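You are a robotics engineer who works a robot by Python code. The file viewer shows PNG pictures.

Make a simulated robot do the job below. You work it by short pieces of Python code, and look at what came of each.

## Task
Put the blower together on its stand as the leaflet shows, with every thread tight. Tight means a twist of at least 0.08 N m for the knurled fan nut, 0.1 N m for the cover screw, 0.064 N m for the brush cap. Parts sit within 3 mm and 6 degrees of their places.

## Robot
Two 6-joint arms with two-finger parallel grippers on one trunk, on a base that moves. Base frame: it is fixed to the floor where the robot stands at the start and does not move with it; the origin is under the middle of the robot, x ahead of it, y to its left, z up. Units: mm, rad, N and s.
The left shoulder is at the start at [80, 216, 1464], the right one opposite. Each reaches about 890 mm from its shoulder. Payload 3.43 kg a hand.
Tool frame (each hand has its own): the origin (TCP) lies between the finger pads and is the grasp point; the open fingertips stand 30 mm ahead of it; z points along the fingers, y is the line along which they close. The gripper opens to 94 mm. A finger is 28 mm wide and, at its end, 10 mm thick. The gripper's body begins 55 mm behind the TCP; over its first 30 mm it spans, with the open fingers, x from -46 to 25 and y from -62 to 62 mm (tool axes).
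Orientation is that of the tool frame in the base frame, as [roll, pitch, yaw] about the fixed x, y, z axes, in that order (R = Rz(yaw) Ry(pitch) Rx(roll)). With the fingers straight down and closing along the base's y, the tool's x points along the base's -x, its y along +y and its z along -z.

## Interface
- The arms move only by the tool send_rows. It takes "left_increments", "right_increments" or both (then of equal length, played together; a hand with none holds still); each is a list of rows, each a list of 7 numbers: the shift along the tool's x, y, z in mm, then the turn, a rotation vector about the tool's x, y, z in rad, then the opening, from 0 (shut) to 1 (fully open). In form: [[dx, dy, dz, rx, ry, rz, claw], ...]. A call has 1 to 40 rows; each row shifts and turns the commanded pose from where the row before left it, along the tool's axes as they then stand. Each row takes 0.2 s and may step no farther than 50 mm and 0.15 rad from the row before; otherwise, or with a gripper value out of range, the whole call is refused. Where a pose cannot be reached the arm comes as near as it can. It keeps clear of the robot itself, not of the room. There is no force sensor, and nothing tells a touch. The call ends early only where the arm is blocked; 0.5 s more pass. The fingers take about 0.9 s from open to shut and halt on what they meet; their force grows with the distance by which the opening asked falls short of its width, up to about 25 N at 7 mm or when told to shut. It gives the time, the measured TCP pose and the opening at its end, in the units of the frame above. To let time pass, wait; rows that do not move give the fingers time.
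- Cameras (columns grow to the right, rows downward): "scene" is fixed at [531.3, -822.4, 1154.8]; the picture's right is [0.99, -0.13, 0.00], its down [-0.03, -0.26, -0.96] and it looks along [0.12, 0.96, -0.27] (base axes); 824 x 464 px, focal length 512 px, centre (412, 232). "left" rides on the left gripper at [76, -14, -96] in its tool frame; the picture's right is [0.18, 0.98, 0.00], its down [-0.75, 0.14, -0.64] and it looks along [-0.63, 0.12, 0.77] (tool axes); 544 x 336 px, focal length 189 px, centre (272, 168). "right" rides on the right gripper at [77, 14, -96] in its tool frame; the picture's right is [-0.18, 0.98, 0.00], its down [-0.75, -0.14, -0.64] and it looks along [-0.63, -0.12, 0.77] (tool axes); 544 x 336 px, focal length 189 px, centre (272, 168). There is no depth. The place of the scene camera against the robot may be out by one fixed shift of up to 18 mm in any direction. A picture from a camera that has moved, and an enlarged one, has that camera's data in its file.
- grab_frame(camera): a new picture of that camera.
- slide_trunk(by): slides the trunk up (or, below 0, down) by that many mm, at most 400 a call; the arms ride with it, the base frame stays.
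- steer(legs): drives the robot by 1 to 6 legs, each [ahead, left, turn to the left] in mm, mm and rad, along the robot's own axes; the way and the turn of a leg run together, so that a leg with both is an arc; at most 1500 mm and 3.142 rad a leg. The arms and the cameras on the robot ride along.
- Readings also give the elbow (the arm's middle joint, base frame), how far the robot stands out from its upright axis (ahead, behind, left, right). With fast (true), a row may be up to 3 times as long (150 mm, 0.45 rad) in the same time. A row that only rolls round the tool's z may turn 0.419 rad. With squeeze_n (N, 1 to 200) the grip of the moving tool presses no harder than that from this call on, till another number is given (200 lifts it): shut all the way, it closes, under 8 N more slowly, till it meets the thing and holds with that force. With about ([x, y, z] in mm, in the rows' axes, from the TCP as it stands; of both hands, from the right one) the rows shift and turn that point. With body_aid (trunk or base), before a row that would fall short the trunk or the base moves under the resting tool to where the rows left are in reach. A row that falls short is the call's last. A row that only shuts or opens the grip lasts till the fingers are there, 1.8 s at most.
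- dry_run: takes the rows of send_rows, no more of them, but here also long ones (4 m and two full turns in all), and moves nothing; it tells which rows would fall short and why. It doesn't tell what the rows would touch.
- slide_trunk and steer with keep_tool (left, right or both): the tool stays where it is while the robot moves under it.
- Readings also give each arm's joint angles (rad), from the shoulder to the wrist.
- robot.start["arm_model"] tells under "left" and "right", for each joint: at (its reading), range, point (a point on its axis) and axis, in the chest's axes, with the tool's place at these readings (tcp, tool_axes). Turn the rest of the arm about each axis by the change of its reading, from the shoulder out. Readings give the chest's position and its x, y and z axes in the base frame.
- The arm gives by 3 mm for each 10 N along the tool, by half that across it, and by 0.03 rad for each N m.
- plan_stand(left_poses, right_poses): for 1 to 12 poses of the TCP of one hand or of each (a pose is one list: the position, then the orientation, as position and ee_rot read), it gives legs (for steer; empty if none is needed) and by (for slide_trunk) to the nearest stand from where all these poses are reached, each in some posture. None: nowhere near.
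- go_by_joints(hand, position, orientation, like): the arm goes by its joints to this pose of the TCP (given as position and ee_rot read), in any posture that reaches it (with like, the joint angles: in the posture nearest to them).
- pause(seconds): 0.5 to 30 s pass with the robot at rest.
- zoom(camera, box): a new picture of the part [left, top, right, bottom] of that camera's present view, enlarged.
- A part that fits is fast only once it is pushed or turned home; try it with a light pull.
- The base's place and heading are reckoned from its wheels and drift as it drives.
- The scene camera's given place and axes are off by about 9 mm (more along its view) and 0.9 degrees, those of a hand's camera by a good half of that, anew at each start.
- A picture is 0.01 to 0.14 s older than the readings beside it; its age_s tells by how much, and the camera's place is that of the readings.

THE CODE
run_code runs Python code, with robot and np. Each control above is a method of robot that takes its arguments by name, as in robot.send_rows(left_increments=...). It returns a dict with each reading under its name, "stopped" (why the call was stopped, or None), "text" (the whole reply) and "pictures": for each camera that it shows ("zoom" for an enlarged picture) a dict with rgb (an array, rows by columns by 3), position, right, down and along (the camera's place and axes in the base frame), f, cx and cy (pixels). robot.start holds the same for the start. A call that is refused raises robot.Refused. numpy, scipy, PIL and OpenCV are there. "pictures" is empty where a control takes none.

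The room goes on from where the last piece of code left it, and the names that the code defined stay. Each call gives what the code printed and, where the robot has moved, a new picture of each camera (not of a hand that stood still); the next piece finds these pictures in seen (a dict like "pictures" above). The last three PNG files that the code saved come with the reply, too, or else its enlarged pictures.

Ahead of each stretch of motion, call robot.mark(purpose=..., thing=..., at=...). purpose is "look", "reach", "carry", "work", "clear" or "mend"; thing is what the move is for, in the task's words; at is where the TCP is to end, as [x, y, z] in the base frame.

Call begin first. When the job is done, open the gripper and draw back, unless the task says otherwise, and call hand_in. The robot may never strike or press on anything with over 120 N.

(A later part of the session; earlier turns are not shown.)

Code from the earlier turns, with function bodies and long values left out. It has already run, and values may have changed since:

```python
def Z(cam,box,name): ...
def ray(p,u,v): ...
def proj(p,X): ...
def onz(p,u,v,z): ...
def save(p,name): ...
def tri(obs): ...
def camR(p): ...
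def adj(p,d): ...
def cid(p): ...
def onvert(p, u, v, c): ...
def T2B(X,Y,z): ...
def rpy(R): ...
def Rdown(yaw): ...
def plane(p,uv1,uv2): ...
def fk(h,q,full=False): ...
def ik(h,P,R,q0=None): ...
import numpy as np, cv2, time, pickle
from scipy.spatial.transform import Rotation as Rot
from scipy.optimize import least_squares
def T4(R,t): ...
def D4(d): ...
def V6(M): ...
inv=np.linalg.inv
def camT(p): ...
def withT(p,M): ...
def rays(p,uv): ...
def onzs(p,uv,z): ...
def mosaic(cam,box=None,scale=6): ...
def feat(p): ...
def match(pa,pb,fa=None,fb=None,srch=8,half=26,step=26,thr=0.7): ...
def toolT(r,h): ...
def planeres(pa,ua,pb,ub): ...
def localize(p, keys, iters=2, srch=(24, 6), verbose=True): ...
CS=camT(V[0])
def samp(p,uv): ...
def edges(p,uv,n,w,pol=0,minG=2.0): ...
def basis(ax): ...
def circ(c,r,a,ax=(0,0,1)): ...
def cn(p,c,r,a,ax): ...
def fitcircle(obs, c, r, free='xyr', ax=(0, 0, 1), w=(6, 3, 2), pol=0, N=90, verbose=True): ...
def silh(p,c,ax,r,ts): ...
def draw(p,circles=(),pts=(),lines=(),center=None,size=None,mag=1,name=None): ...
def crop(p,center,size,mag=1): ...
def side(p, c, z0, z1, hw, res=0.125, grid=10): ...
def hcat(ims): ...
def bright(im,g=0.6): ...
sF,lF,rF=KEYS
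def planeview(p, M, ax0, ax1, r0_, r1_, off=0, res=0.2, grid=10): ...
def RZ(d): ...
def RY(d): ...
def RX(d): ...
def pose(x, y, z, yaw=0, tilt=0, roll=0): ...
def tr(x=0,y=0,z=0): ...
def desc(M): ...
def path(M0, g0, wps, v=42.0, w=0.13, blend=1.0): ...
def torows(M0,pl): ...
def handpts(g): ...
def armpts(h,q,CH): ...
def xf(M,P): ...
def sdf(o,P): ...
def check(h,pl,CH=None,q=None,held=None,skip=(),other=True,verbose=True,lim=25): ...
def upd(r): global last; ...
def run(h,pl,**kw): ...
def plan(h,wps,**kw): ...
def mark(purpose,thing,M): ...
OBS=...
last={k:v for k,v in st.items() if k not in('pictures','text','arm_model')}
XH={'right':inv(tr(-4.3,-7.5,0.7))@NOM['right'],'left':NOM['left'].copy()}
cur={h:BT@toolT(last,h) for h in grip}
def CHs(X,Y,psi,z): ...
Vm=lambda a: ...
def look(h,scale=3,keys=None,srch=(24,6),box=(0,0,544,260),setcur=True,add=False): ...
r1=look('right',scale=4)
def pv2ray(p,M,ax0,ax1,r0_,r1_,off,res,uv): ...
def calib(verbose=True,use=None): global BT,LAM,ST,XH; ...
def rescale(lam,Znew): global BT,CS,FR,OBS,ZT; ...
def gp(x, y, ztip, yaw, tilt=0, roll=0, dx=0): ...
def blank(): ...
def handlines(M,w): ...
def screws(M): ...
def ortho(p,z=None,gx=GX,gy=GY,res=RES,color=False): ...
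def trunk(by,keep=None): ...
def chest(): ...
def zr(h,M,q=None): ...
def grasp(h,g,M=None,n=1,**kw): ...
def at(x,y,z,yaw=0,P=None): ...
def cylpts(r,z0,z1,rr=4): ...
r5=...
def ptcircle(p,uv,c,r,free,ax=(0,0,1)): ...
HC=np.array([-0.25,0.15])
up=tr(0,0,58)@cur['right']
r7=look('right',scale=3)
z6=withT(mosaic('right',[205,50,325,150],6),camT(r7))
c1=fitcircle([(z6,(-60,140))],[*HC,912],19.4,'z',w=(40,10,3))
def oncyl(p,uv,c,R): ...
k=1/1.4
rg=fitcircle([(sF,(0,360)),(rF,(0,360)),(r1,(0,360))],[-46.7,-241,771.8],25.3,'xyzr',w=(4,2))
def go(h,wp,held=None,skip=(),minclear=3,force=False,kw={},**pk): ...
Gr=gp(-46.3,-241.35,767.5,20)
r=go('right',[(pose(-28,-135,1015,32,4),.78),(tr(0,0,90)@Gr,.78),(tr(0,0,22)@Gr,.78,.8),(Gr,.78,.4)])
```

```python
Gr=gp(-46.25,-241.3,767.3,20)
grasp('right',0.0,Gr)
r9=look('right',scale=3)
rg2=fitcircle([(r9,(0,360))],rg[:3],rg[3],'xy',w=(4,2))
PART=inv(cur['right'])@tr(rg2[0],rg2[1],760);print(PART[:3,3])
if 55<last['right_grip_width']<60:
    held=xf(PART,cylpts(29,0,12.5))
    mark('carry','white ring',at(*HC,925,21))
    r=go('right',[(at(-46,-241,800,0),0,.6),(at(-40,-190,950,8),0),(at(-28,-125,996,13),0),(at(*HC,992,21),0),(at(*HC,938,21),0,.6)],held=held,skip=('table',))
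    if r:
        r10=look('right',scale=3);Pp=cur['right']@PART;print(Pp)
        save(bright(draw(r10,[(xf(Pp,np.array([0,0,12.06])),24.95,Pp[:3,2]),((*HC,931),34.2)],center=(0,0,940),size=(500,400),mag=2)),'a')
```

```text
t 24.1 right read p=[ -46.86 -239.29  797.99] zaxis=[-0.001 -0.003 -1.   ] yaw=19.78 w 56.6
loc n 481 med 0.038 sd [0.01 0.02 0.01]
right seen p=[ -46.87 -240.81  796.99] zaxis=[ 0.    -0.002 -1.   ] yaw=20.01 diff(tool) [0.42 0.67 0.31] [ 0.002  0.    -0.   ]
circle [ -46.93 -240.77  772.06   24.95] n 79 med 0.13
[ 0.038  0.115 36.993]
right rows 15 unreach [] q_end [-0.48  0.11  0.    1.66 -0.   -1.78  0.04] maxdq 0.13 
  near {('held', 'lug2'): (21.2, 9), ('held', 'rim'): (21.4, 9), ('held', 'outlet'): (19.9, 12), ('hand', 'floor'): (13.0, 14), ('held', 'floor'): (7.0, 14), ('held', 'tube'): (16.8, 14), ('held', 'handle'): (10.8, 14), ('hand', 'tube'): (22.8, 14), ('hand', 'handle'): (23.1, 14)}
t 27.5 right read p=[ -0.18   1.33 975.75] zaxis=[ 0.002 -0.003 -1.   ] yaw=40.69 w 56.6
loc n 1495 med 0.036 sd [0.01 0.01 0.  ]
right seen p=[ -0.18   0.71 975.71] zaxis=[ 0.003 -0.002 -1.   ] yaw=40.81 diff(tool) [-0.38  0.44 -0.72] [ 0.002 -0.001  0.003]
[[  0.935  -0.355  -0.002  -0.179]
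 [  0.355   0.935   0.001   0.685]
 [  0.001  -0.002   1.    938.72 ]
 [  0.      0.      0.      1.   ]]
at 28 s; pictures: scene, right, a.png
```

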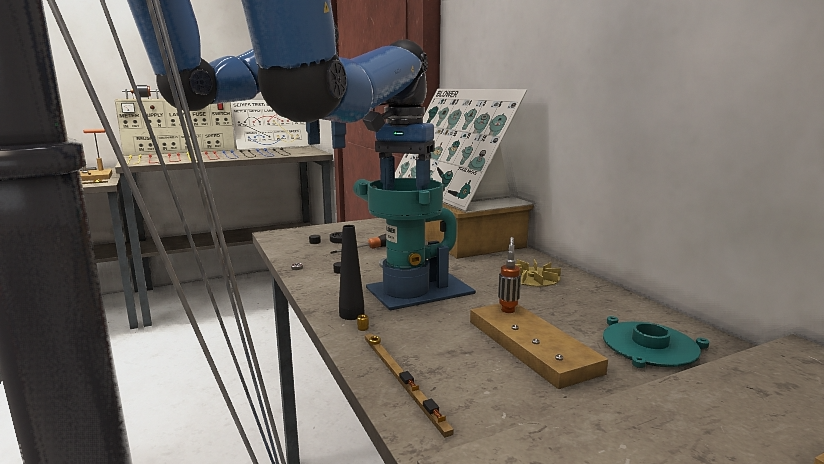

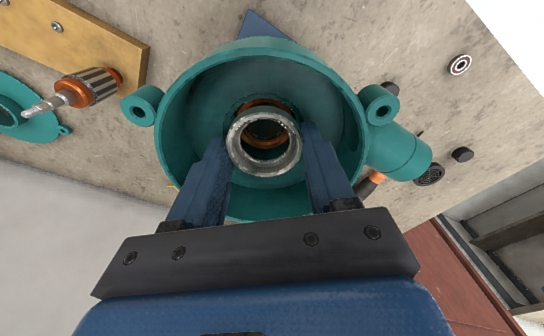

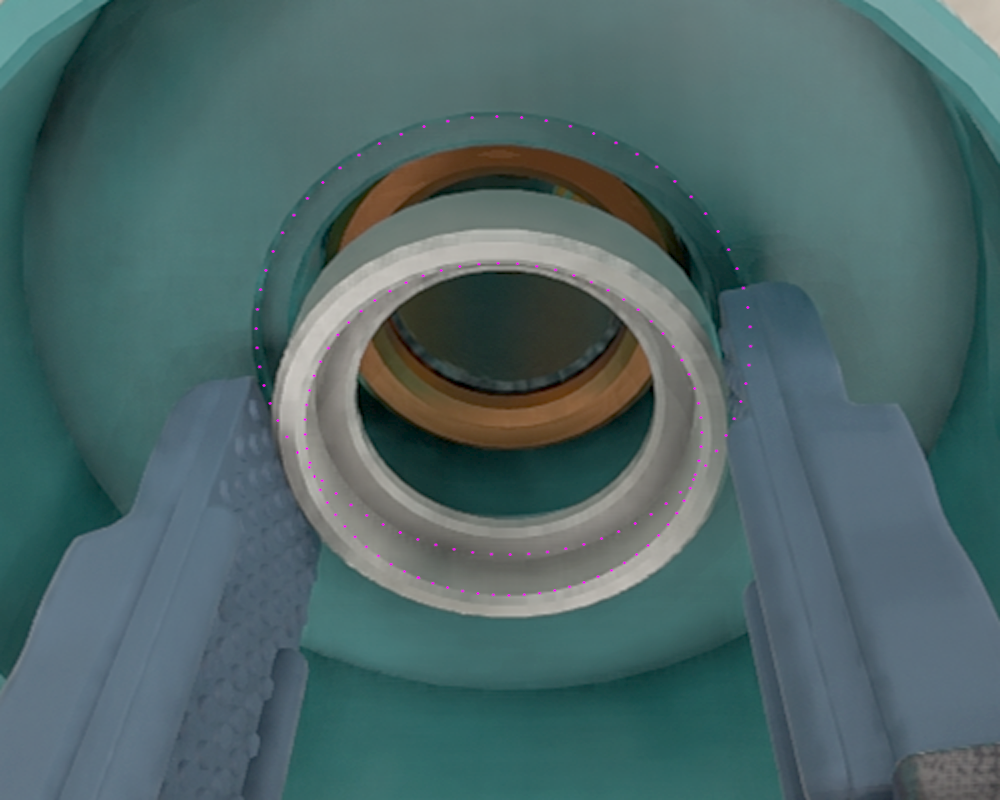

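```python
run('right',plan('right',[(at(*HC,933,21),0,.2),(at(*HC,924.6,21),0,.15)]))
r11=look('right',scale=3);Pp=cur['right']@PART;print(Pp)
save(bright(draw(r11,[(xf(Pp,np.array([0,0,12.06])),24.95,Pp[:3,2]),((*HC,931),34.2)],center=(0,0,935),size=(400,300),mag=2)),'a')
```

```text
t 28.8 right read p=[ -0.19  -0.03 962.05] zaxis=[ 0.002 -0.005 -1.   ] yaw=41.15 w 56.6
loc n 1349 med 0.034 sd [0.01 0.01 0.  ]
right seen p=[ -0.25  -0.34 961.35] zaxis=[ 0.002 -0.002 -1.   ] yaw=41.33 diff(tool) [ 0.37 -0.31  0.25] [ 0.001 -0.    -0.006]
[[  0.932  -0.364  -0.001  -0.292]
 [  0.364   0.932   0.001  -0.357]
 [  0.001  -0.001   1.    924.352]
 [  0.      0.      0.      1.   ]]
at 29 s; pictures: scene, right, a.png
```

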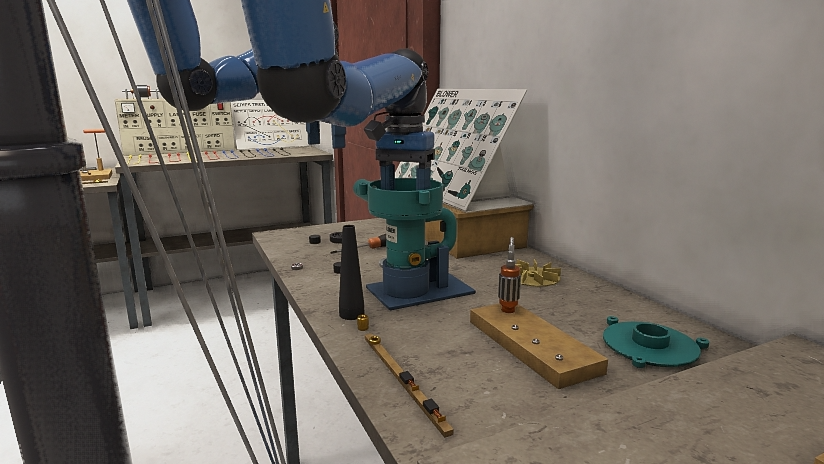

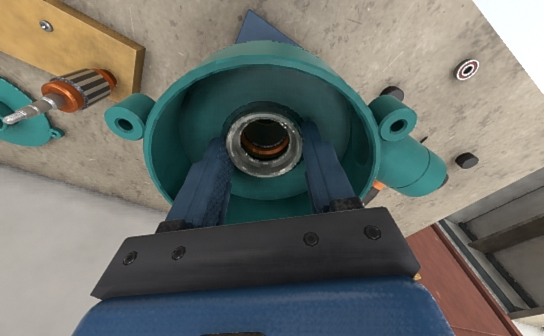

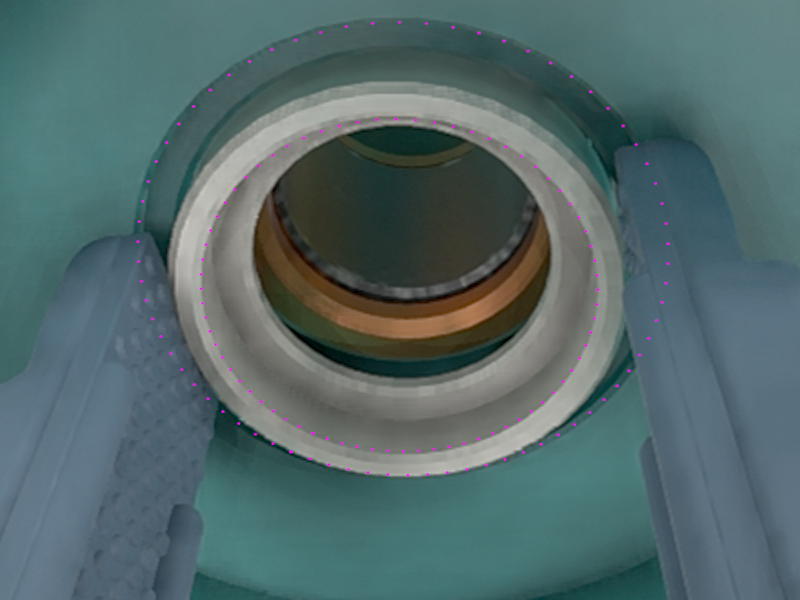

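```python
mark('clear','white ring',tr(0,0,55)@cur['right'])
grasp('right',0.70)
r12=look('right',scale=3)
c1=fitcircle([(r12,(-40,130))],[*HC,927],24.95,'z',w=(12,5,2))
save(bright(draw(r12,[(c1[:3],c1[3]),((*HC,931),34.2)],center=(0,0,930),size=(400,300),mag=2)),'a')
```

```text
t 29.6 right read p=[  0.03   0.   962.05] zaxis=[-0.001 -0.002 -1.   ] yaw=41.26 w 65.6
loc n 1337 med 0.033 sd [0.01 0.01 0.  ]
right seen p=[ -0.06  -0.29 961.34] zaxis=[ 0.001 -0.002 -1.   ] yaw=41.36 diff(tool) [-0.18 -0.09  0.  ] [-0.001 -0.    -0.   ]
circle [ -0.25   0.15 931.21  24.95] n 53 med 0.49
at 30 s; pictures: scene, right, a.png
```

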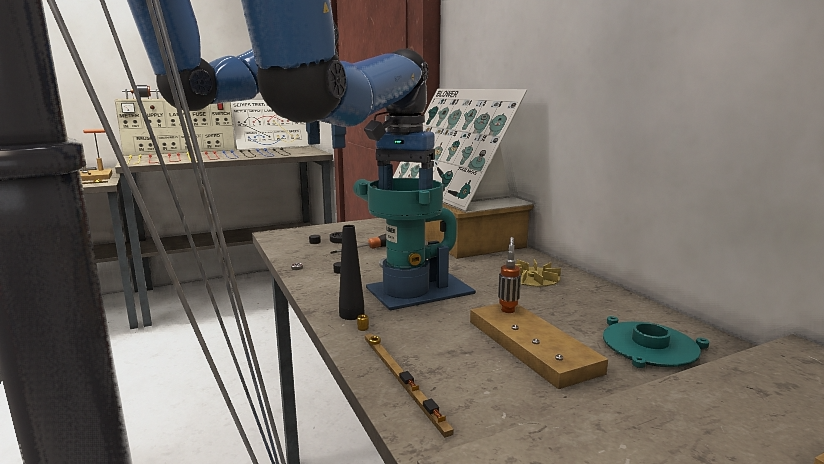

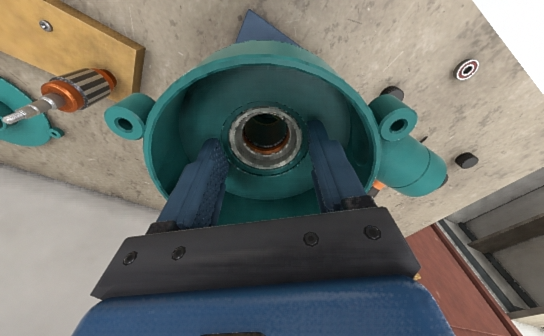

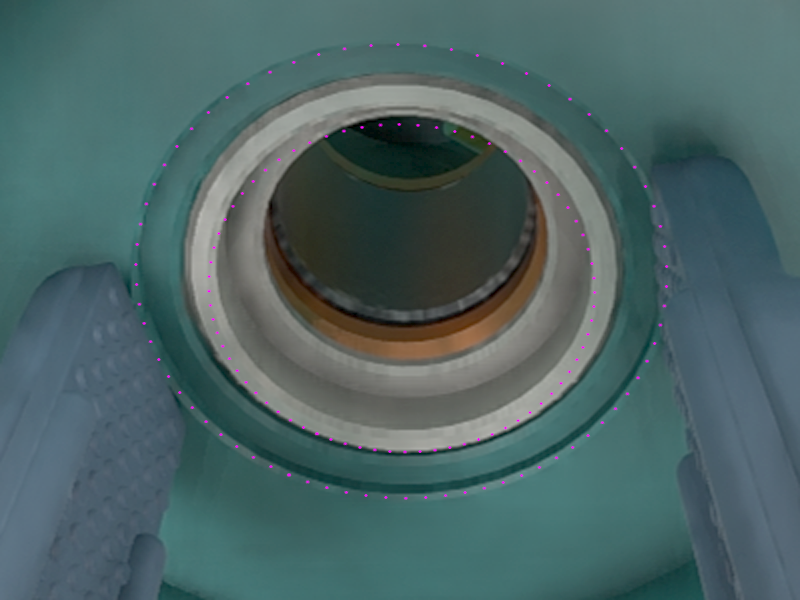

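```python
lib6=r'''
def fitcyl(pics,c,ax,segs,tilt=False,freer=True,w=(6,3,2),N=20,verbose=True,side=None):
    # segs: (t0,t1,r) along ax from c ; returns centre, axis, radii
    e1,e2,a=basis(ax);c=np.array(c,float);x=np.r_[0,0,0,0,[s[2] for s in segs]].astype(float)
    idx=[0,1]+([2,3] if tilt else [])+(list(range(4,4+len(segs))) if freer else [])
    def un(x):
        A=a+x[2]*e1+x[3]*e2;return c+x[0]*e1+x[1]*e2,A/np.linalg.norm(A)
    for ww in w:
        E=[];C,A=un(x)
        for p in pics:
            H,W=p['rgb'].shape[:2]
            for k,s in enumerate(segs):
                uv,n=silh(p,C,A,x[4+k],np.linspace(s[0],s[1],N));e,ok=edges(p,uv,n,ww)
                ok&=(uv[:,0]>8)&(uv[:,0]<W-8)&(uv[:,1]>8)&(uv[:,1]<H-8);E.append((p,k,e,ok))
        def f(y):
            xx=x.copy();xx[idx]=y;C,A=un(xx);o=[]
            for p,k,e,ok in E:
                uv,n=silh(p,C,A,xx[4+k],np.linspace(segs[k][0],segs[k][1],N));o.append(((uv-e)*n).sum(1)[ok])
            return np.r_[np.concatenate(o),xx[:2]*.02,xx[2:4]*1.]
        s=least_squares(f,x[idx],loss='cauchy',f_scale=0.6);x[idx]=s.x
    C,A=un(x)
    if verbose: print('cyl',C.round(2),A.round(4),x[4:].round(2),'n',len(s.fun),'med',np.median(abs(s.fun)).round(2))
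    return C,A,x[4:]
def cyl_lines(p,C,A,segs):
    L=[];A=np.array(A,float)
    for t0,t1,r in segs:
        v=p['position']-(C+A*t0);v-=(v@A)*A;d=np.linalg.norm(v);v/=d;sd=np.cross(A,v)
        for sg in(1,-1):
            o=r*(v*r/d+sg*sd*np.sqrt(1-(r/d)**2));L.append((C+A*t0+o,C+A*t1+o))
    return L
'''
open('lib6.py','w').write(lib6);exec(lib6)
ptcircle(r12,np.array([proj(r12,np.array([0,0,930.]))])+(np.array([(400,430),(220,270),(585,270),(400,112)])-[400,300])/2,[*HC,927],25,'zr')
segs=[(808,842,17.7),(849,856,15.3),(862,870,6.9),(875,885,4.9)]
Ca,Aa,Ra=fitcyl([sF,r1,r7,r12],[99,-191.2,0],(0,0,1),segs)
Ca2,Aa2,_=fitcyl([sF,r1,r7,r12],[Ca[0],Ca[1],880],(0,0,1),[(a-880,b-880,r) for (a,b,_),r in zip(segs,Ra)],tilt=True)
save(hcat([draw(p,lines=cyl_lines(p,Ca,Aa,segs),center=(99,-191,850),size=s,mag=m) for p,s,m in((sF,(200,520),1),(r7,(330,260),2),(r1,(300,300),1.6))]),'a')
```

```text
pc [ -0.25   0.15 927.23  24.29] [ 0.16 -0.27 -0.09  0.2 ]
cyl [  99.73 -190.31    0.  ] [0. 0. 1.] [17.78 15.47  6.98  4.94] n 605 med 0.23
cyl [  99.75 -190.31  880.  ] [ 0.001 -0.     1.   ] [17.78 15.46  6.98  4.94] n 609 med 0.21
at 30 s; pictures: a.png
```

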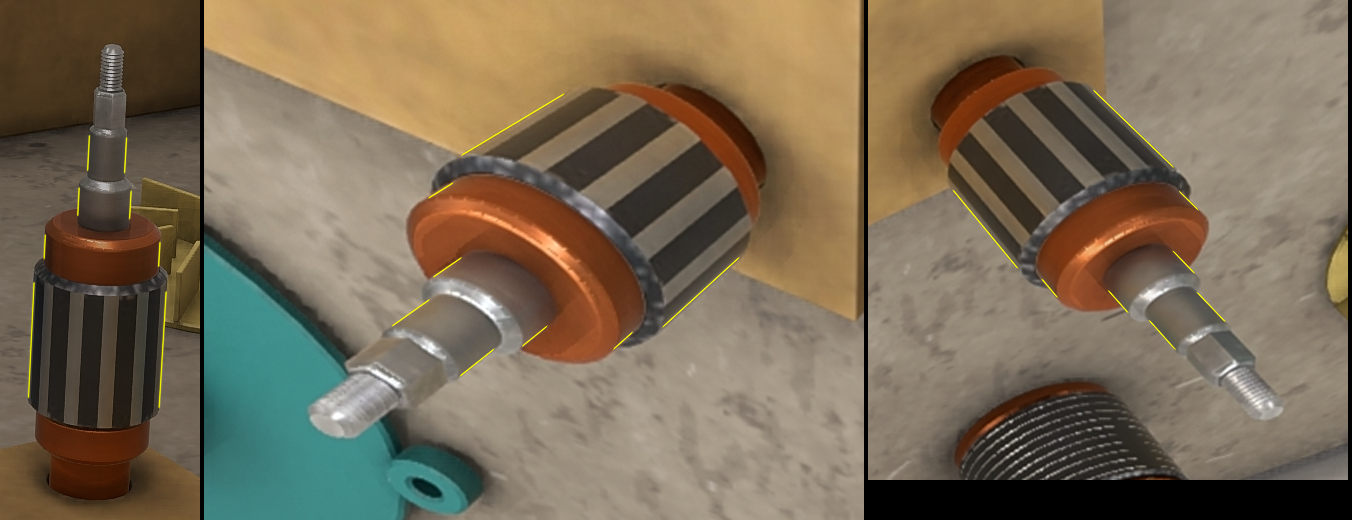

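```python
OBS['armature']=('c',99.7,-190.3,18,760,860);OBS['shaft']=('c',99.7,-190.3,5,860,911)
Ga=gp(99.74,-190.31,877,13,18)@tr(-2.6,0,0)
mark('reach','armature',Ga)
r=go('right',[(pose(0,0,1018,41,2),.66,.8),(pose(45,-110,1016,27,10),.5),(tr(0,0,62)@Ga,.36),(tr(0,0,18)@Ga,.36,.7),(Ga,.36,.4)],skip=('floor','tube','handle'))
if r:
    r13=look('right',scale=3);print(V6(inv(Ga)@cur['right']))
    save(draw(r13,lines=cyl_lines(r13,Ca,Aa,segs),center=(99.7,-190.3,870),size=(600,400)),'a')
```

```text
right rows 12 unreach [] q_end [ 0.07 -0.07  0.    1.63  0.01 -1.24 -0.03] maxdq 0.12 
  near {('hand', 'rim'): (11.3, 4), ('hand', 'lug1'): (19.4, 0), ('hand', 'outlet'): (0.8, 0), ('hand', 'lug2'): (14.9, 4), ('hand', 'shaft'): (11.5, 11), ('hand', 'armature'): (14.3, 11)}
NOT RUN
at 30 s; pictures: none, as the robot has not moved
```

```python
OBS['outlet']=('b',(-66,58,932),(-28,110,971))
r=go('right',[(pose(0,0,1018,41,2),.66,.8),(pose(45,-110,1016,27,10),.5),(tr(0,0,62)@Ga,.36),(tr(0,0,18)@Ga,.36,.7),(Ga,.36,.4)],skip=('floor','tube','handle'))
if r:
    r13=look('right',scale=3);print(V6(inv(Ga)@cur['right']))
    save(draw(r13,lines=cyl_lines(r13,Ca,Aa,segs),center=(99.7,-190.3,870),size=(600,400)),'a')
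```

```text
right rows 12 unreach [] q_end [ 0.07 -0.07  0.    1.63  0.01 -1.24 -0.03] maxdq 0.12 
  near {('hand', 'rim'): (11.3, 4), ('hand', 'lug1'): (19.4, 0), ('hand', 'outlet'): (16.7, 0), ('hand', 'lug2'): (14.9, 4), ('hand', 'shaft'): (11.5, 11), ('hand', 'armature'): (14.3, 11)}
t 32.9 right read p=[  91.95 -191.35  905.68] zaxis=[ 0.299  0.073 -0.952] yaw=12.77 w 33.6
loc n 548 med 0.042 sd [0.02 0.01 0.01]
right seen p=[  92.89 -192.16  906.16] zaxis=[ 0.299  0.071 -0.952] yaw=12.82 diff(tool) [ 0.33 -0.26  0.07] [-0.002  0.002  0.004]
[ 0.333 -0.259  0.073 -0.002  0.002  0.004]
at 33 s; pictures: scene, right, a.png
```

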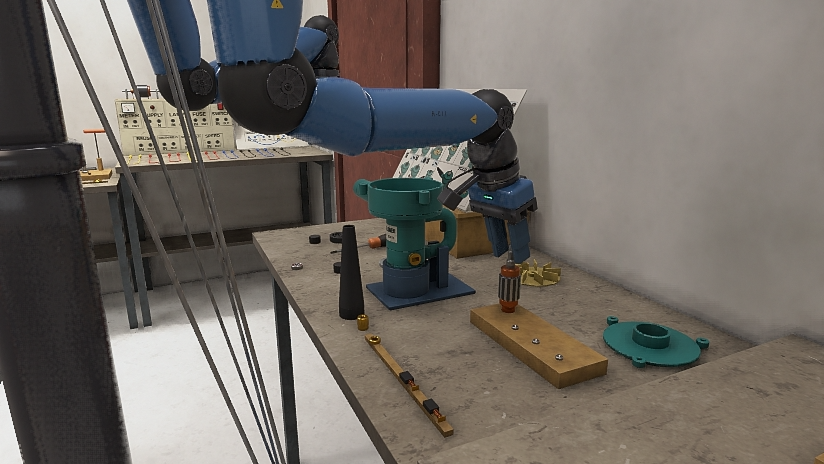

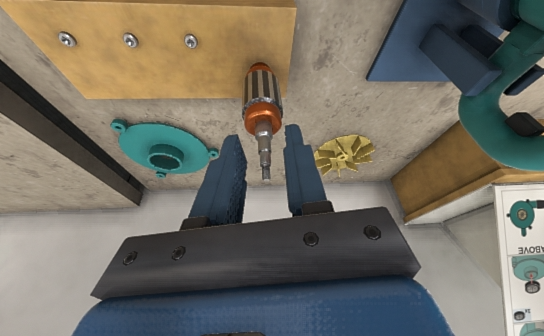

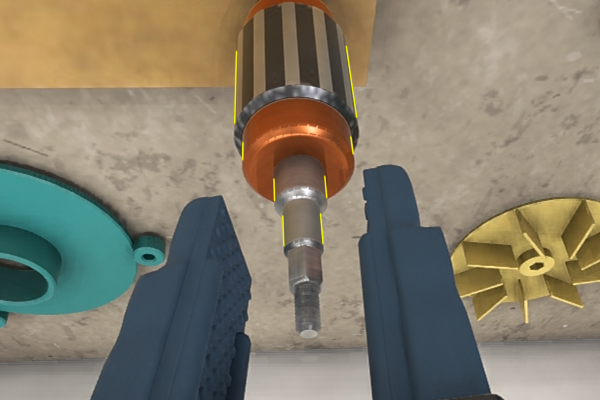

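```python
r13s=withT(mosaic('right',[40,15,220,70],6),camT(r13))
grasp('right',0.0)
r14=look('right',scale=3)
Cb,Ab,_=fitcyl([r14],[99.74,-190.31,0],(0,0,1),[(a,b,r) for (a,b,_),r in zip(segs,Ra)][:2],freer=False)
PART=inv(cur['right'])@tr(Cb[0],Cb[1],760);print(PART[:3,3])
del OBS['armature'],OBS['shaft']
held=xf(PART,np.vstack([cylpts(11,0,35),cylpts(18,35,100)]))
mark('carry','armature',at(*HC,820,28))
if 7<last['right_grip_width']<12:
    r=go('right',[(at(Cb[0],Cb[1],796,0),0,.4),(at(85,-170,930,5),0),(at(55,-120,990,12),0),(at(*HC,988,28),0,.8)],held=held,skip=('table','block'))
    if r:
        r15=look('right',scale=3);Pp=cur['right']@PART;print(Pp)
        sv=withT(mosaic('scene',[365,60,445,200],6),CS)
        sg=[(a-760,b-760,r) for (a,b,_),r in zip(segs,Ra)]
        save(hcat([side(sv,HC,970,1130,35,res=0.2),draw(r15,lines=cyl_lines(r15,Pp[:3,3],Pp[:3,2],sg),center=(0,0,1050),size=(500,500),mag=1.6)]),'a')
```

```text
t 33.9 right read p=[  92.2  -191.22  905.48] zaxis=[ 0.299  0.073 -0.952] yaw=12.77 w 9.3
loc n 666 med 0.043 sd [0.01 0.01 0.01]
right seen p=[  93.08 -192.02  905.88] zaxis=[ 0.299  0.071 -0.952] yaw=12.82 diff(tool) [-0.11  0.09  0.34] [ 0.  0. -0.]
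cyl [  99.51 -190.35    0.  ] [0. 0. 1.] [17.78 15.47] n 72 med 0.28
[ 38.516  -0.238 140.86 ]
right rows 14 unreach [] q_end [-0.49  0.07  0.    2.22 -0.01 -1.97  0.04] maxdq 0.13 
  near {('held', 'rim'): (15.9, 10), ('held', 'lug2'): (22.4, 10)}
t 37.1 right read p=[  -7.38   -3.45 1135.74] zaxis=[ 0.233  0.199 -0.952] yaw=40.74 w 9.3
loc n 1845 med 0.043 sd [0.01 0.01 0.01]
right seen p=[  -5.94   -4.32 1134.24] zaxis=[ 0.233  0.2   -0.952] yaw=40.79 diff(tool) [ 0.44  0.54 -0.52] [ 0.003  0.001 -0.001]
[[  0.883  -0.469  -0.002  -0.79 ]
 [  0.469   0.883   0.003  -0.24 ]
 [  0.     -0.003   1.    988.355]
 [  0.      0.      0.      1.   ]]
at 37 s; pictures: scene, right, a.png
```

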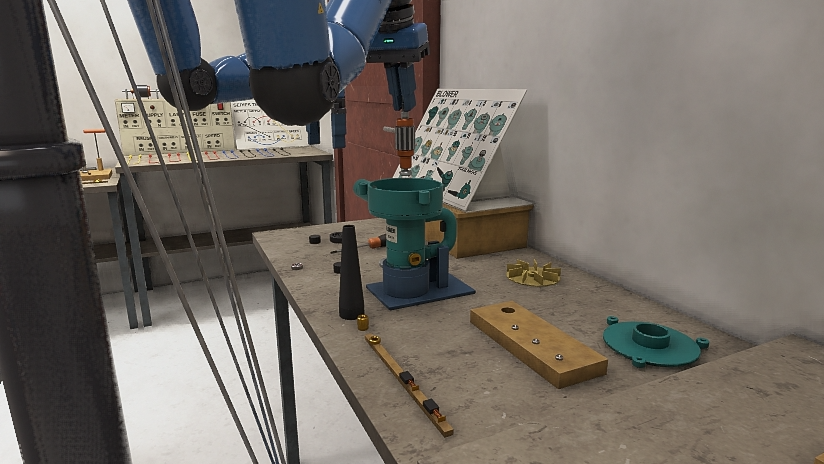

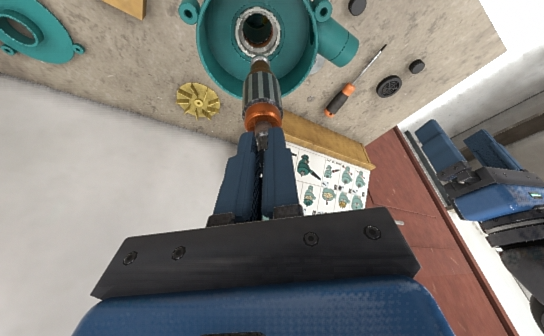

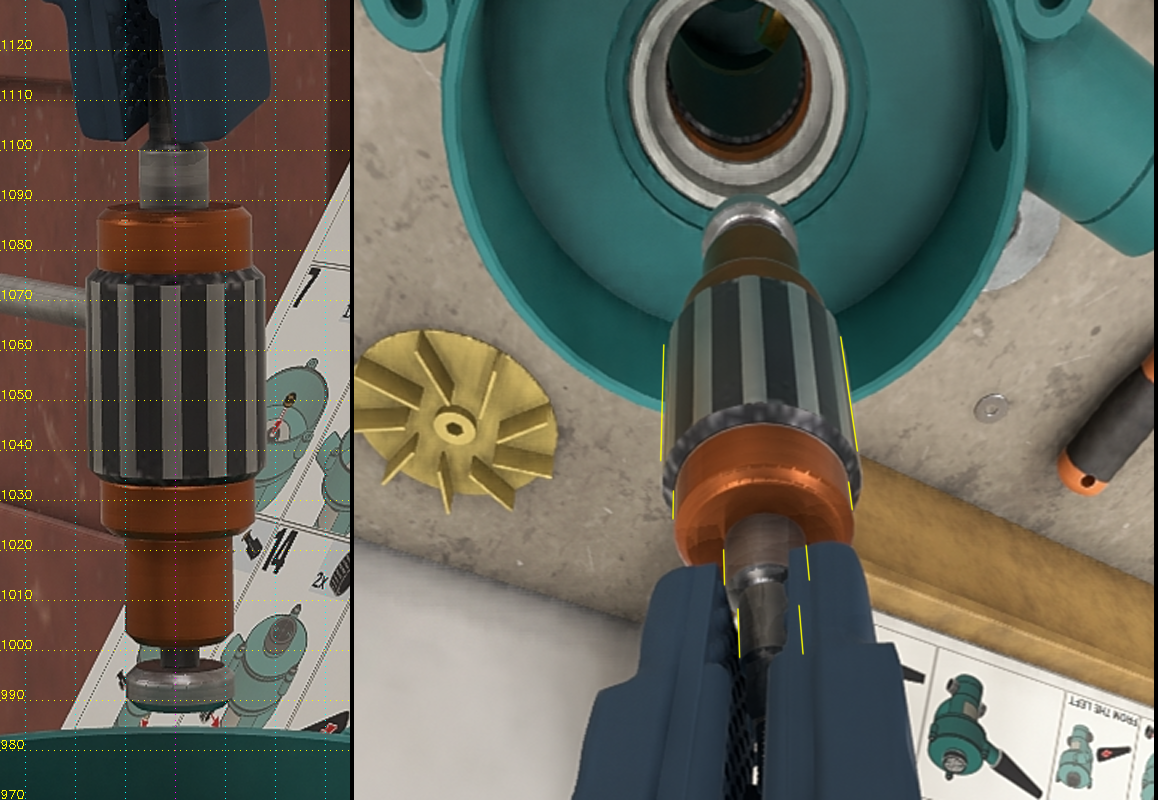

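```python
z6=withT(mosaic('right',[218,0,308,140],6),camT(r15))
sg=[(3,6,10.9),(15,32,10.8),(36,42,15.4),(50,82,17.8),(90,97,15.4)]
Cc,Ac,Rc=fitcyl([sv,z6],Pp[:3,3],Pp[:3,2],sg,tilt=True,w=(8,4,2))
lf=withT(mosaic('right',[285,135,385,215],6),camT(r15))
save(hcat([draw(z6,lines=cyl_lines(z6,Cc,Ac,[(a,b,r) for (a,b,_),r in zip(sg,Rc)])),cv2.resize(lf['rgb'][::-1,::-1],None,fx=1.7,fy=1.7,interpolation=cv2.INTER_CUBIC)]),'a')
```

```text
cyl [  1.64   1.97 988.35] [-0.018 -0.013  1.   ] [10.91 10.88 15.39 17.76 15.55] n 341 med 0.24
at 37 s; pictures: a.png
```

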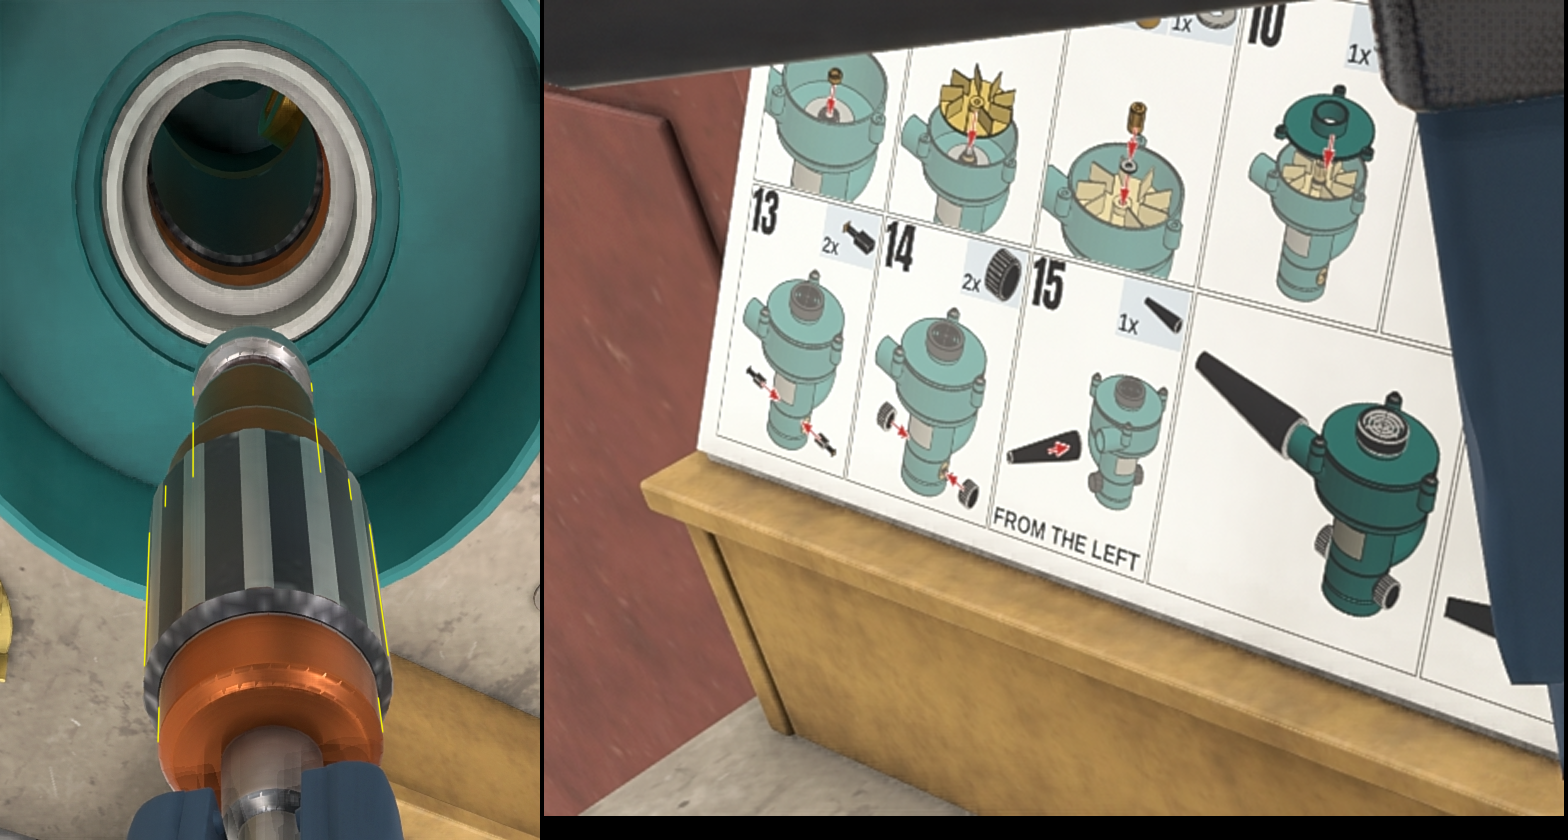

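```python
def frame_from_axis(C,A,Rref):
    v=np.cross(Rref[:,2],A);R=Rot.from_rotvec(v/np.linalg.norm(v)*np.arcsin(np.linalg.norm(v))).as_matrix()@Rref if np.linalg.norm(v)>1e-9 else Rref
    return T4(R,C)
PART=inv(cur['right'])@frame_from_axis(Cc,Ac,Pp[:3,:3])
fitcyl([sF,rF,r1],[*HC,850],(0,0,1),[(-22,45,36)],tilt=True)
r=go('right',[(at(*HC,960,28),0,.5),(at(*HC,890,28),0,.6)],skip=('floor','tube'))
r16=look('right',scale=3);Pp=cur['right']@PART;print(Pp)
sv=withT(mosaic('scene',[365,130,445,200],6),CS)
z6=withT(mosaic('right',[218,30,308,140],6),camT(r16))
save(hcat([side(sv,HC,960,1030,35,res=0.15),draw(z6,lines=cyl_lines(z6,Pp[:3,3],Pp[:3,2],[(a,b,r) for (a,b,_),r in zip(sg,Rc)]))]),'a')
```

```text
cyl [ -0.17   0.18 850.  ] [-0.009 -0.009  1.   ] [36.] n 68 med 0.16
right rows 7 unreach [] q_end [-0.49 -0.04  0.    2.   -0.01 -1.68  0.04] maxdq 0.07 
  near {}
t 39.1 right read p=[  -6.     -2.28 1035.94] zaxis=[ 0.219  0.188 -0.958] yaw=40.59 w 9.3
loc n 1630 med 0.038 sd [0.01 0.01 0.  ]
right seen p=[  -5.34   -3.48 1035.37] zaxis=[ 0.217  0.19  -0.958] yaw=40.76 diff(tool) [-0.07  0.66  0.76] [-0.001 -0.003  0.001]
[[  0.883  -0.469  -0.002  -0.2  ]
 [  0.469   0.883  -0.003   1.256]
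 [  0.003   0.002   1.    889.319]
 [  0.      0.      0.      1.   ]]
at 39 s; pictures: scene, right, a.png
```

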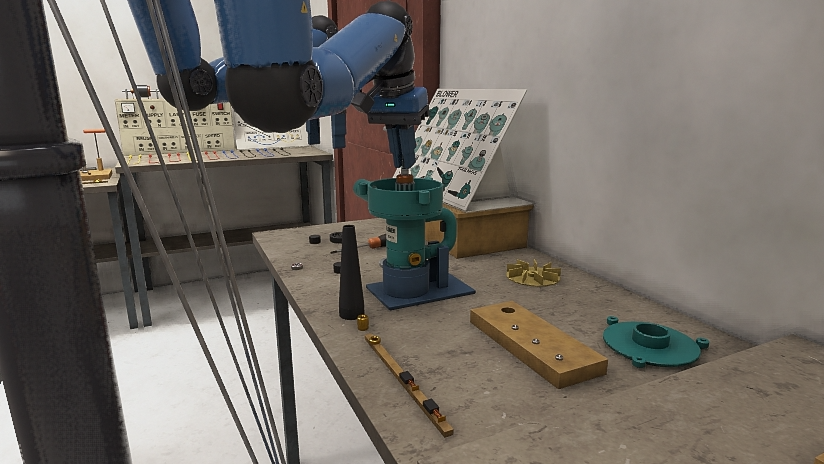

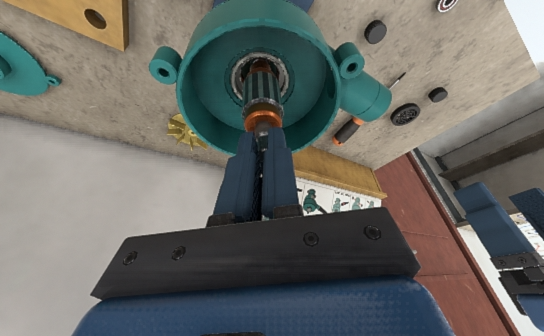

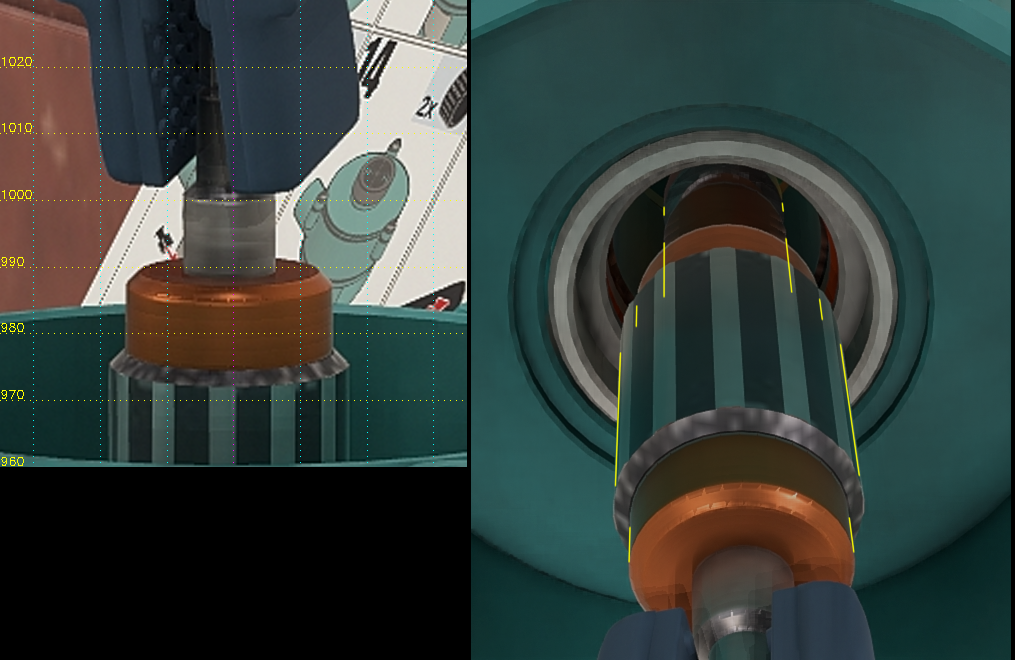

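```python
def seenpart(p,sg,Rc,**k):
    Pp=cur['right']@PART
    return fitcyl([p],Pp[:3,3],Pp[:3,2],[(a,b,r) for (a,b,_),r in zip(sg,Rc)],freer=False,**k)
r=go('right',[(at(*HC,880,28),0,.3),(at(*HC,831,28),0,.35)],skip=('floor','tube','handle'))
r17=look('right',scale=3);Pp=cur['right']@PART;print(Pp)
z6=withT(mosaic('right',[218,70,308,140],6),camT(r17))
cs=[(xf(Pp,np.array([0,0,99.5])),14.2,Pp[:3,2]),(xf(Pp,np.array([0,0,84.])),17.8,Pp[:3,2])]
save(bright(draw(z6,cs,lines=cyl_lines(z6,Pp[:3,3],Pp[:3,2],[(90,97,15.4),(101,110,7)]),mag=1.5)),'a')
```

```text
right rows 6 unreach [] q_end [-0.49 -0.07  0.    1.85 -0.01 -1.49  0.05] maxdq 0.05 
  near {}
t 41.0 right read p=[ -4.68  -4.48 977.34] zaxis=[ 0.218  0.186 -0.958] yaw=40.57 w 9.3
loc n 1219 med 0.035 sd [0.01 0.01 0.  ]
right seen p=[ -5.15  -4.06 976.88] zaxis=[ 0.217  0.188 -0.958] yaw=40.74 diff(tool) [-0.    0.11  0.2 ] [ 0.001 -0.002  0.001]
[[  0.884  -0.468  -0.002   0.012]
 [  0.468   0.884  -0.001   0.433]
 [  0.002   0.      1.    830.824]
 [  0.      0.      0.      1.   ]]
at 41 s; pictures: scene, right, a.png
```

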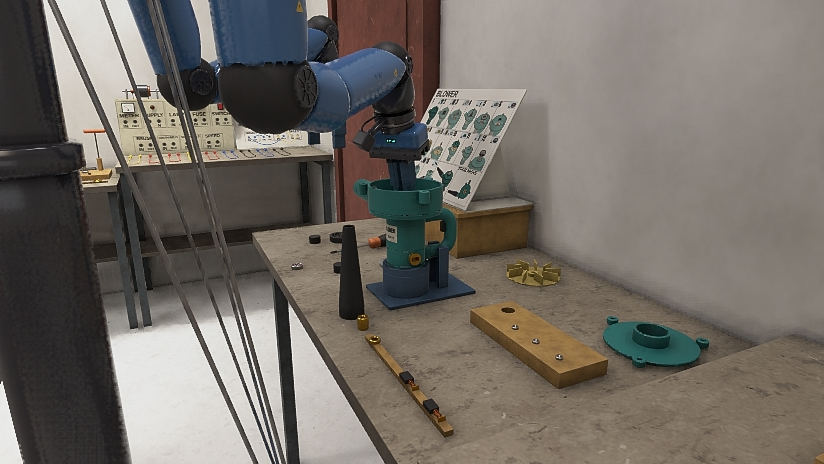

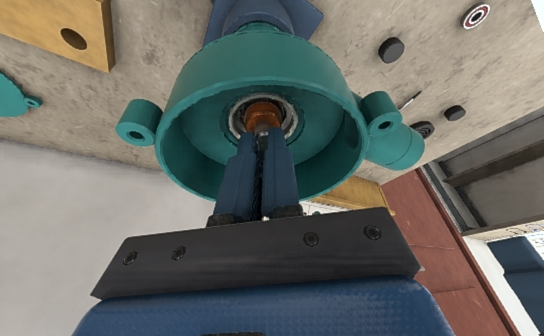

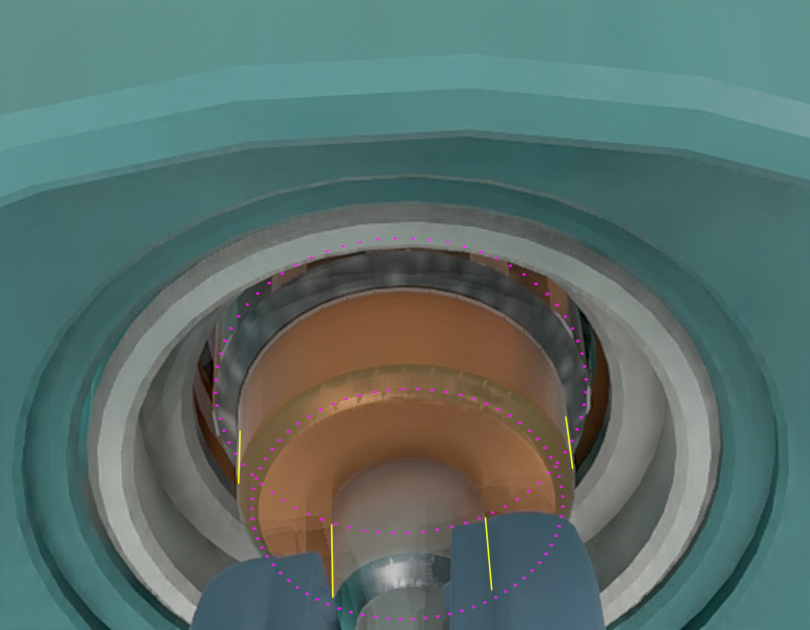

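```python
def peek(h,scale=3):
    p=look(h,scale=scale,setcur=False);return p,camT(p)@inv(XH[h])
run('right',plan('right',[(at(*HC,818,28),0,.15)]))
r18,Tt=peek('right');Pp=Tt@PART;print(Pp)
z6=withT(mosaic('right',[218,70,308,140],6),camT(r18))
cs=[(xf(Pp,np.array([0,0,99.5])),14.2,Pp[:3,2]),(xf(Pp,np.array([0,0,84.])),17.8,Pp[:3,2])]
save(bright(draw(z6,cs,lines=cyl_lines(z6,Pp[:3,3],Pp[:3,2],[(90,97,15.4),(101,110,7)]),mag=1.5)),'a')
```

```text
t 42.2 right read p=[ -5.38  -2.77 965.34] zaxis=[ 0.212  0.19  -0.959] yaw=41.05 w 9.3
loc n 1142 med 0.034 sd [0.01 0.01 0.  ]
right seen p=[ -5.33  -4.08 965.55] zaxis=[ 0.21   0.192 -0.959] yaw=41.24 diff(tool) [-0.33  0.21 -1.44] [-0.006  0.    -0.006]
[[  0.879  -0.476   0.003  -0.964]
 [  0.476   0.879  -0.003   0.753]
 [ -0.001   0.004   1.    819.474]
 [  0.      0.      0.      1.   ]]
at 42 s; pictures: scene, right, a.png
```

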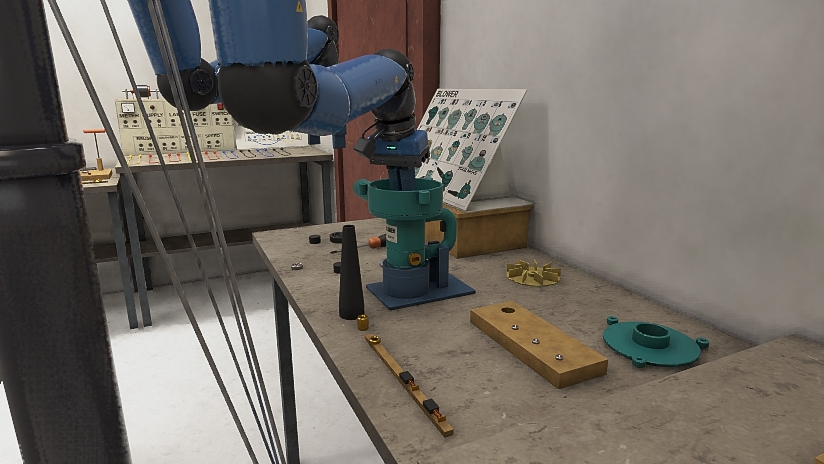

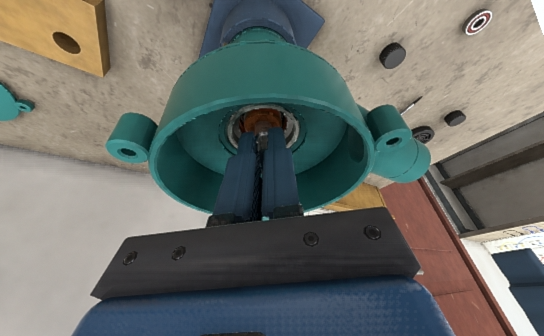

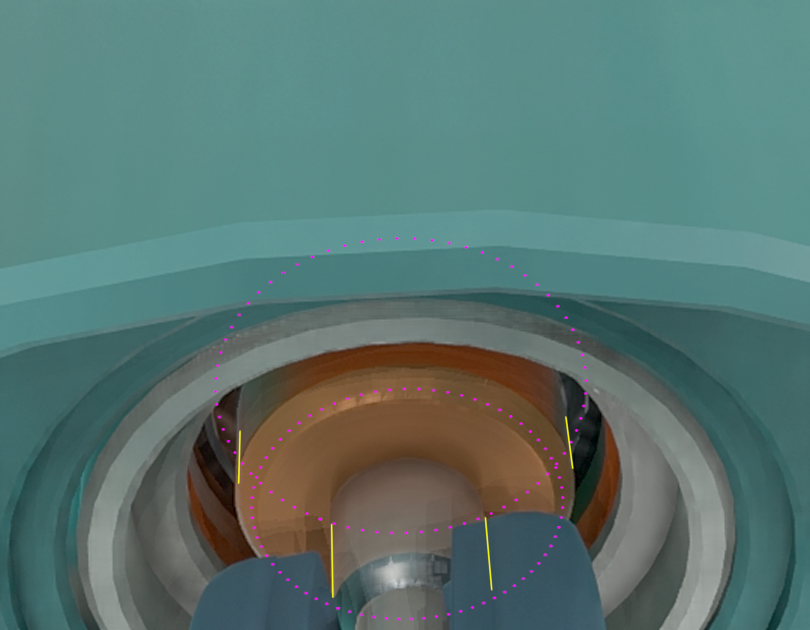

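```python
mark('work','armature',at(*HC,819,28))
run('right',plan('right',[(at(*HC,814.5,28),0,.1)]))
r19,Tt=peek('right');Pp=Tt@PART;print(Pp)
z6=withT(mosaic('right',[218,70,308,140],6),camT(r19))
cs=[(xf(Pp,np.array([0,0,99.5])),14.2,Pp[:3,2]),(xf(Pp,np.array([0,0,84.])),17.8,Pp[:3,2])]
save(bright(draw(z6,cs,lines=cyl_lines(z6,Pp[:3,3],Pp[:3,2],[(90,97,15.4),(101,110,7)]),mag=1.5)),'a')
```

```text
t 43.2 right read p=[ -6.01  -3.1  964.34] zaxis=[ 0.21   0.193 -0.959] yaw=41.06 w 9.3
loc n 1128 med 0.033 sd [0.01 0.01 0.  ]
right seen p=[ -5.26  -4.02 964.22] zaxis=[ 0.211  0.193 -0.958] yaw=41.22 diff(tool) [-1.04  0.21 -3.5 ] [-0.007 -0.001 -0.005]
[[  0.88   -0.476   0.002  -0.778]
 [  0.476   0.88   -0.005   1.011]
 [  0.      0.005   1.    818.161]
 [  0.      0.      0.      1.   ]]
at 43 s; pictures: scene, a.png
```

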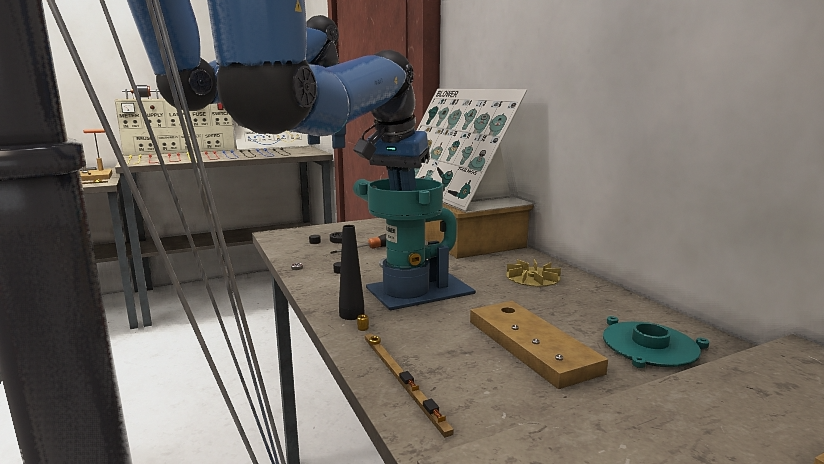

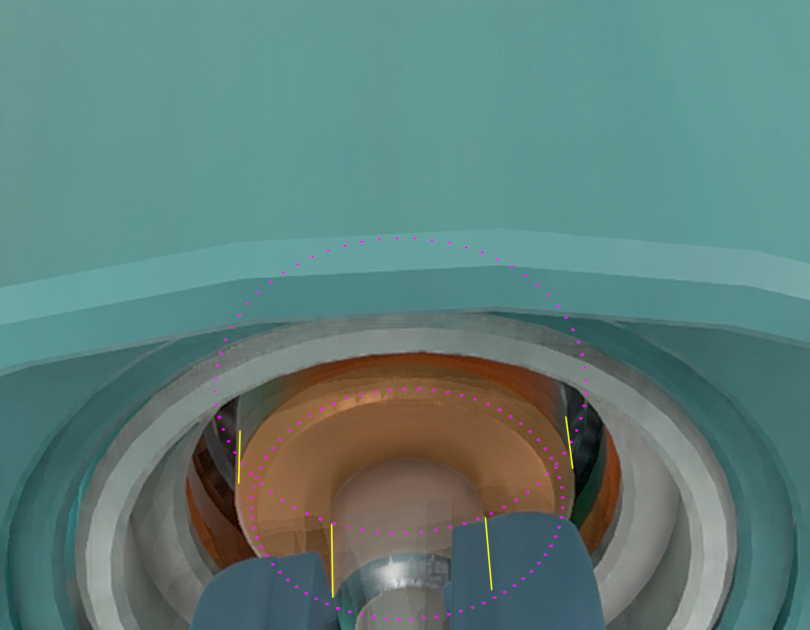

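```python
run('right',plan('right',[(at(*HC,810.5,28),0,.1)]))
r20,Tt=peek('right');Pp=Tt@PART;print(Pp[:3,3])
z6=withT(mosaic('right',[218,70,308,140],6),camT(r20))
cs=[(xf(Pp,np.array([0,0,99.5])),14.2,Pp[:3,2]),(xf(Pp,np.array([0,0,84.])),17.8,Pp[:3,2])]
save(bright(draw(z6,cs,lines=cyl_lines(z6,Pp[:3,3],Pp[:3,2],[(90,97,15.4),(101,110,7)]),mag=1.5)),'a')
```

```text
t 44.0 right read p=[ -6.29  -3.32 964.24] zaxis=[ 0.215  0.195 -0.957] yaw=40.97 w 9.3
loc n 1123 med 0.033 sd [0.01 0.01 0.  ]
right seen p=[ -5.47  -4.2  964.15] zaxis=[ 0.214  0.197 -0.957] yaw=41.19 diff(tool) [-1.89  0.22 -7.34] [-0.007 -0.006 -0.005]
[ -0.47    1.324 818.118]
at 44 s; pictures: scene, a.png
```

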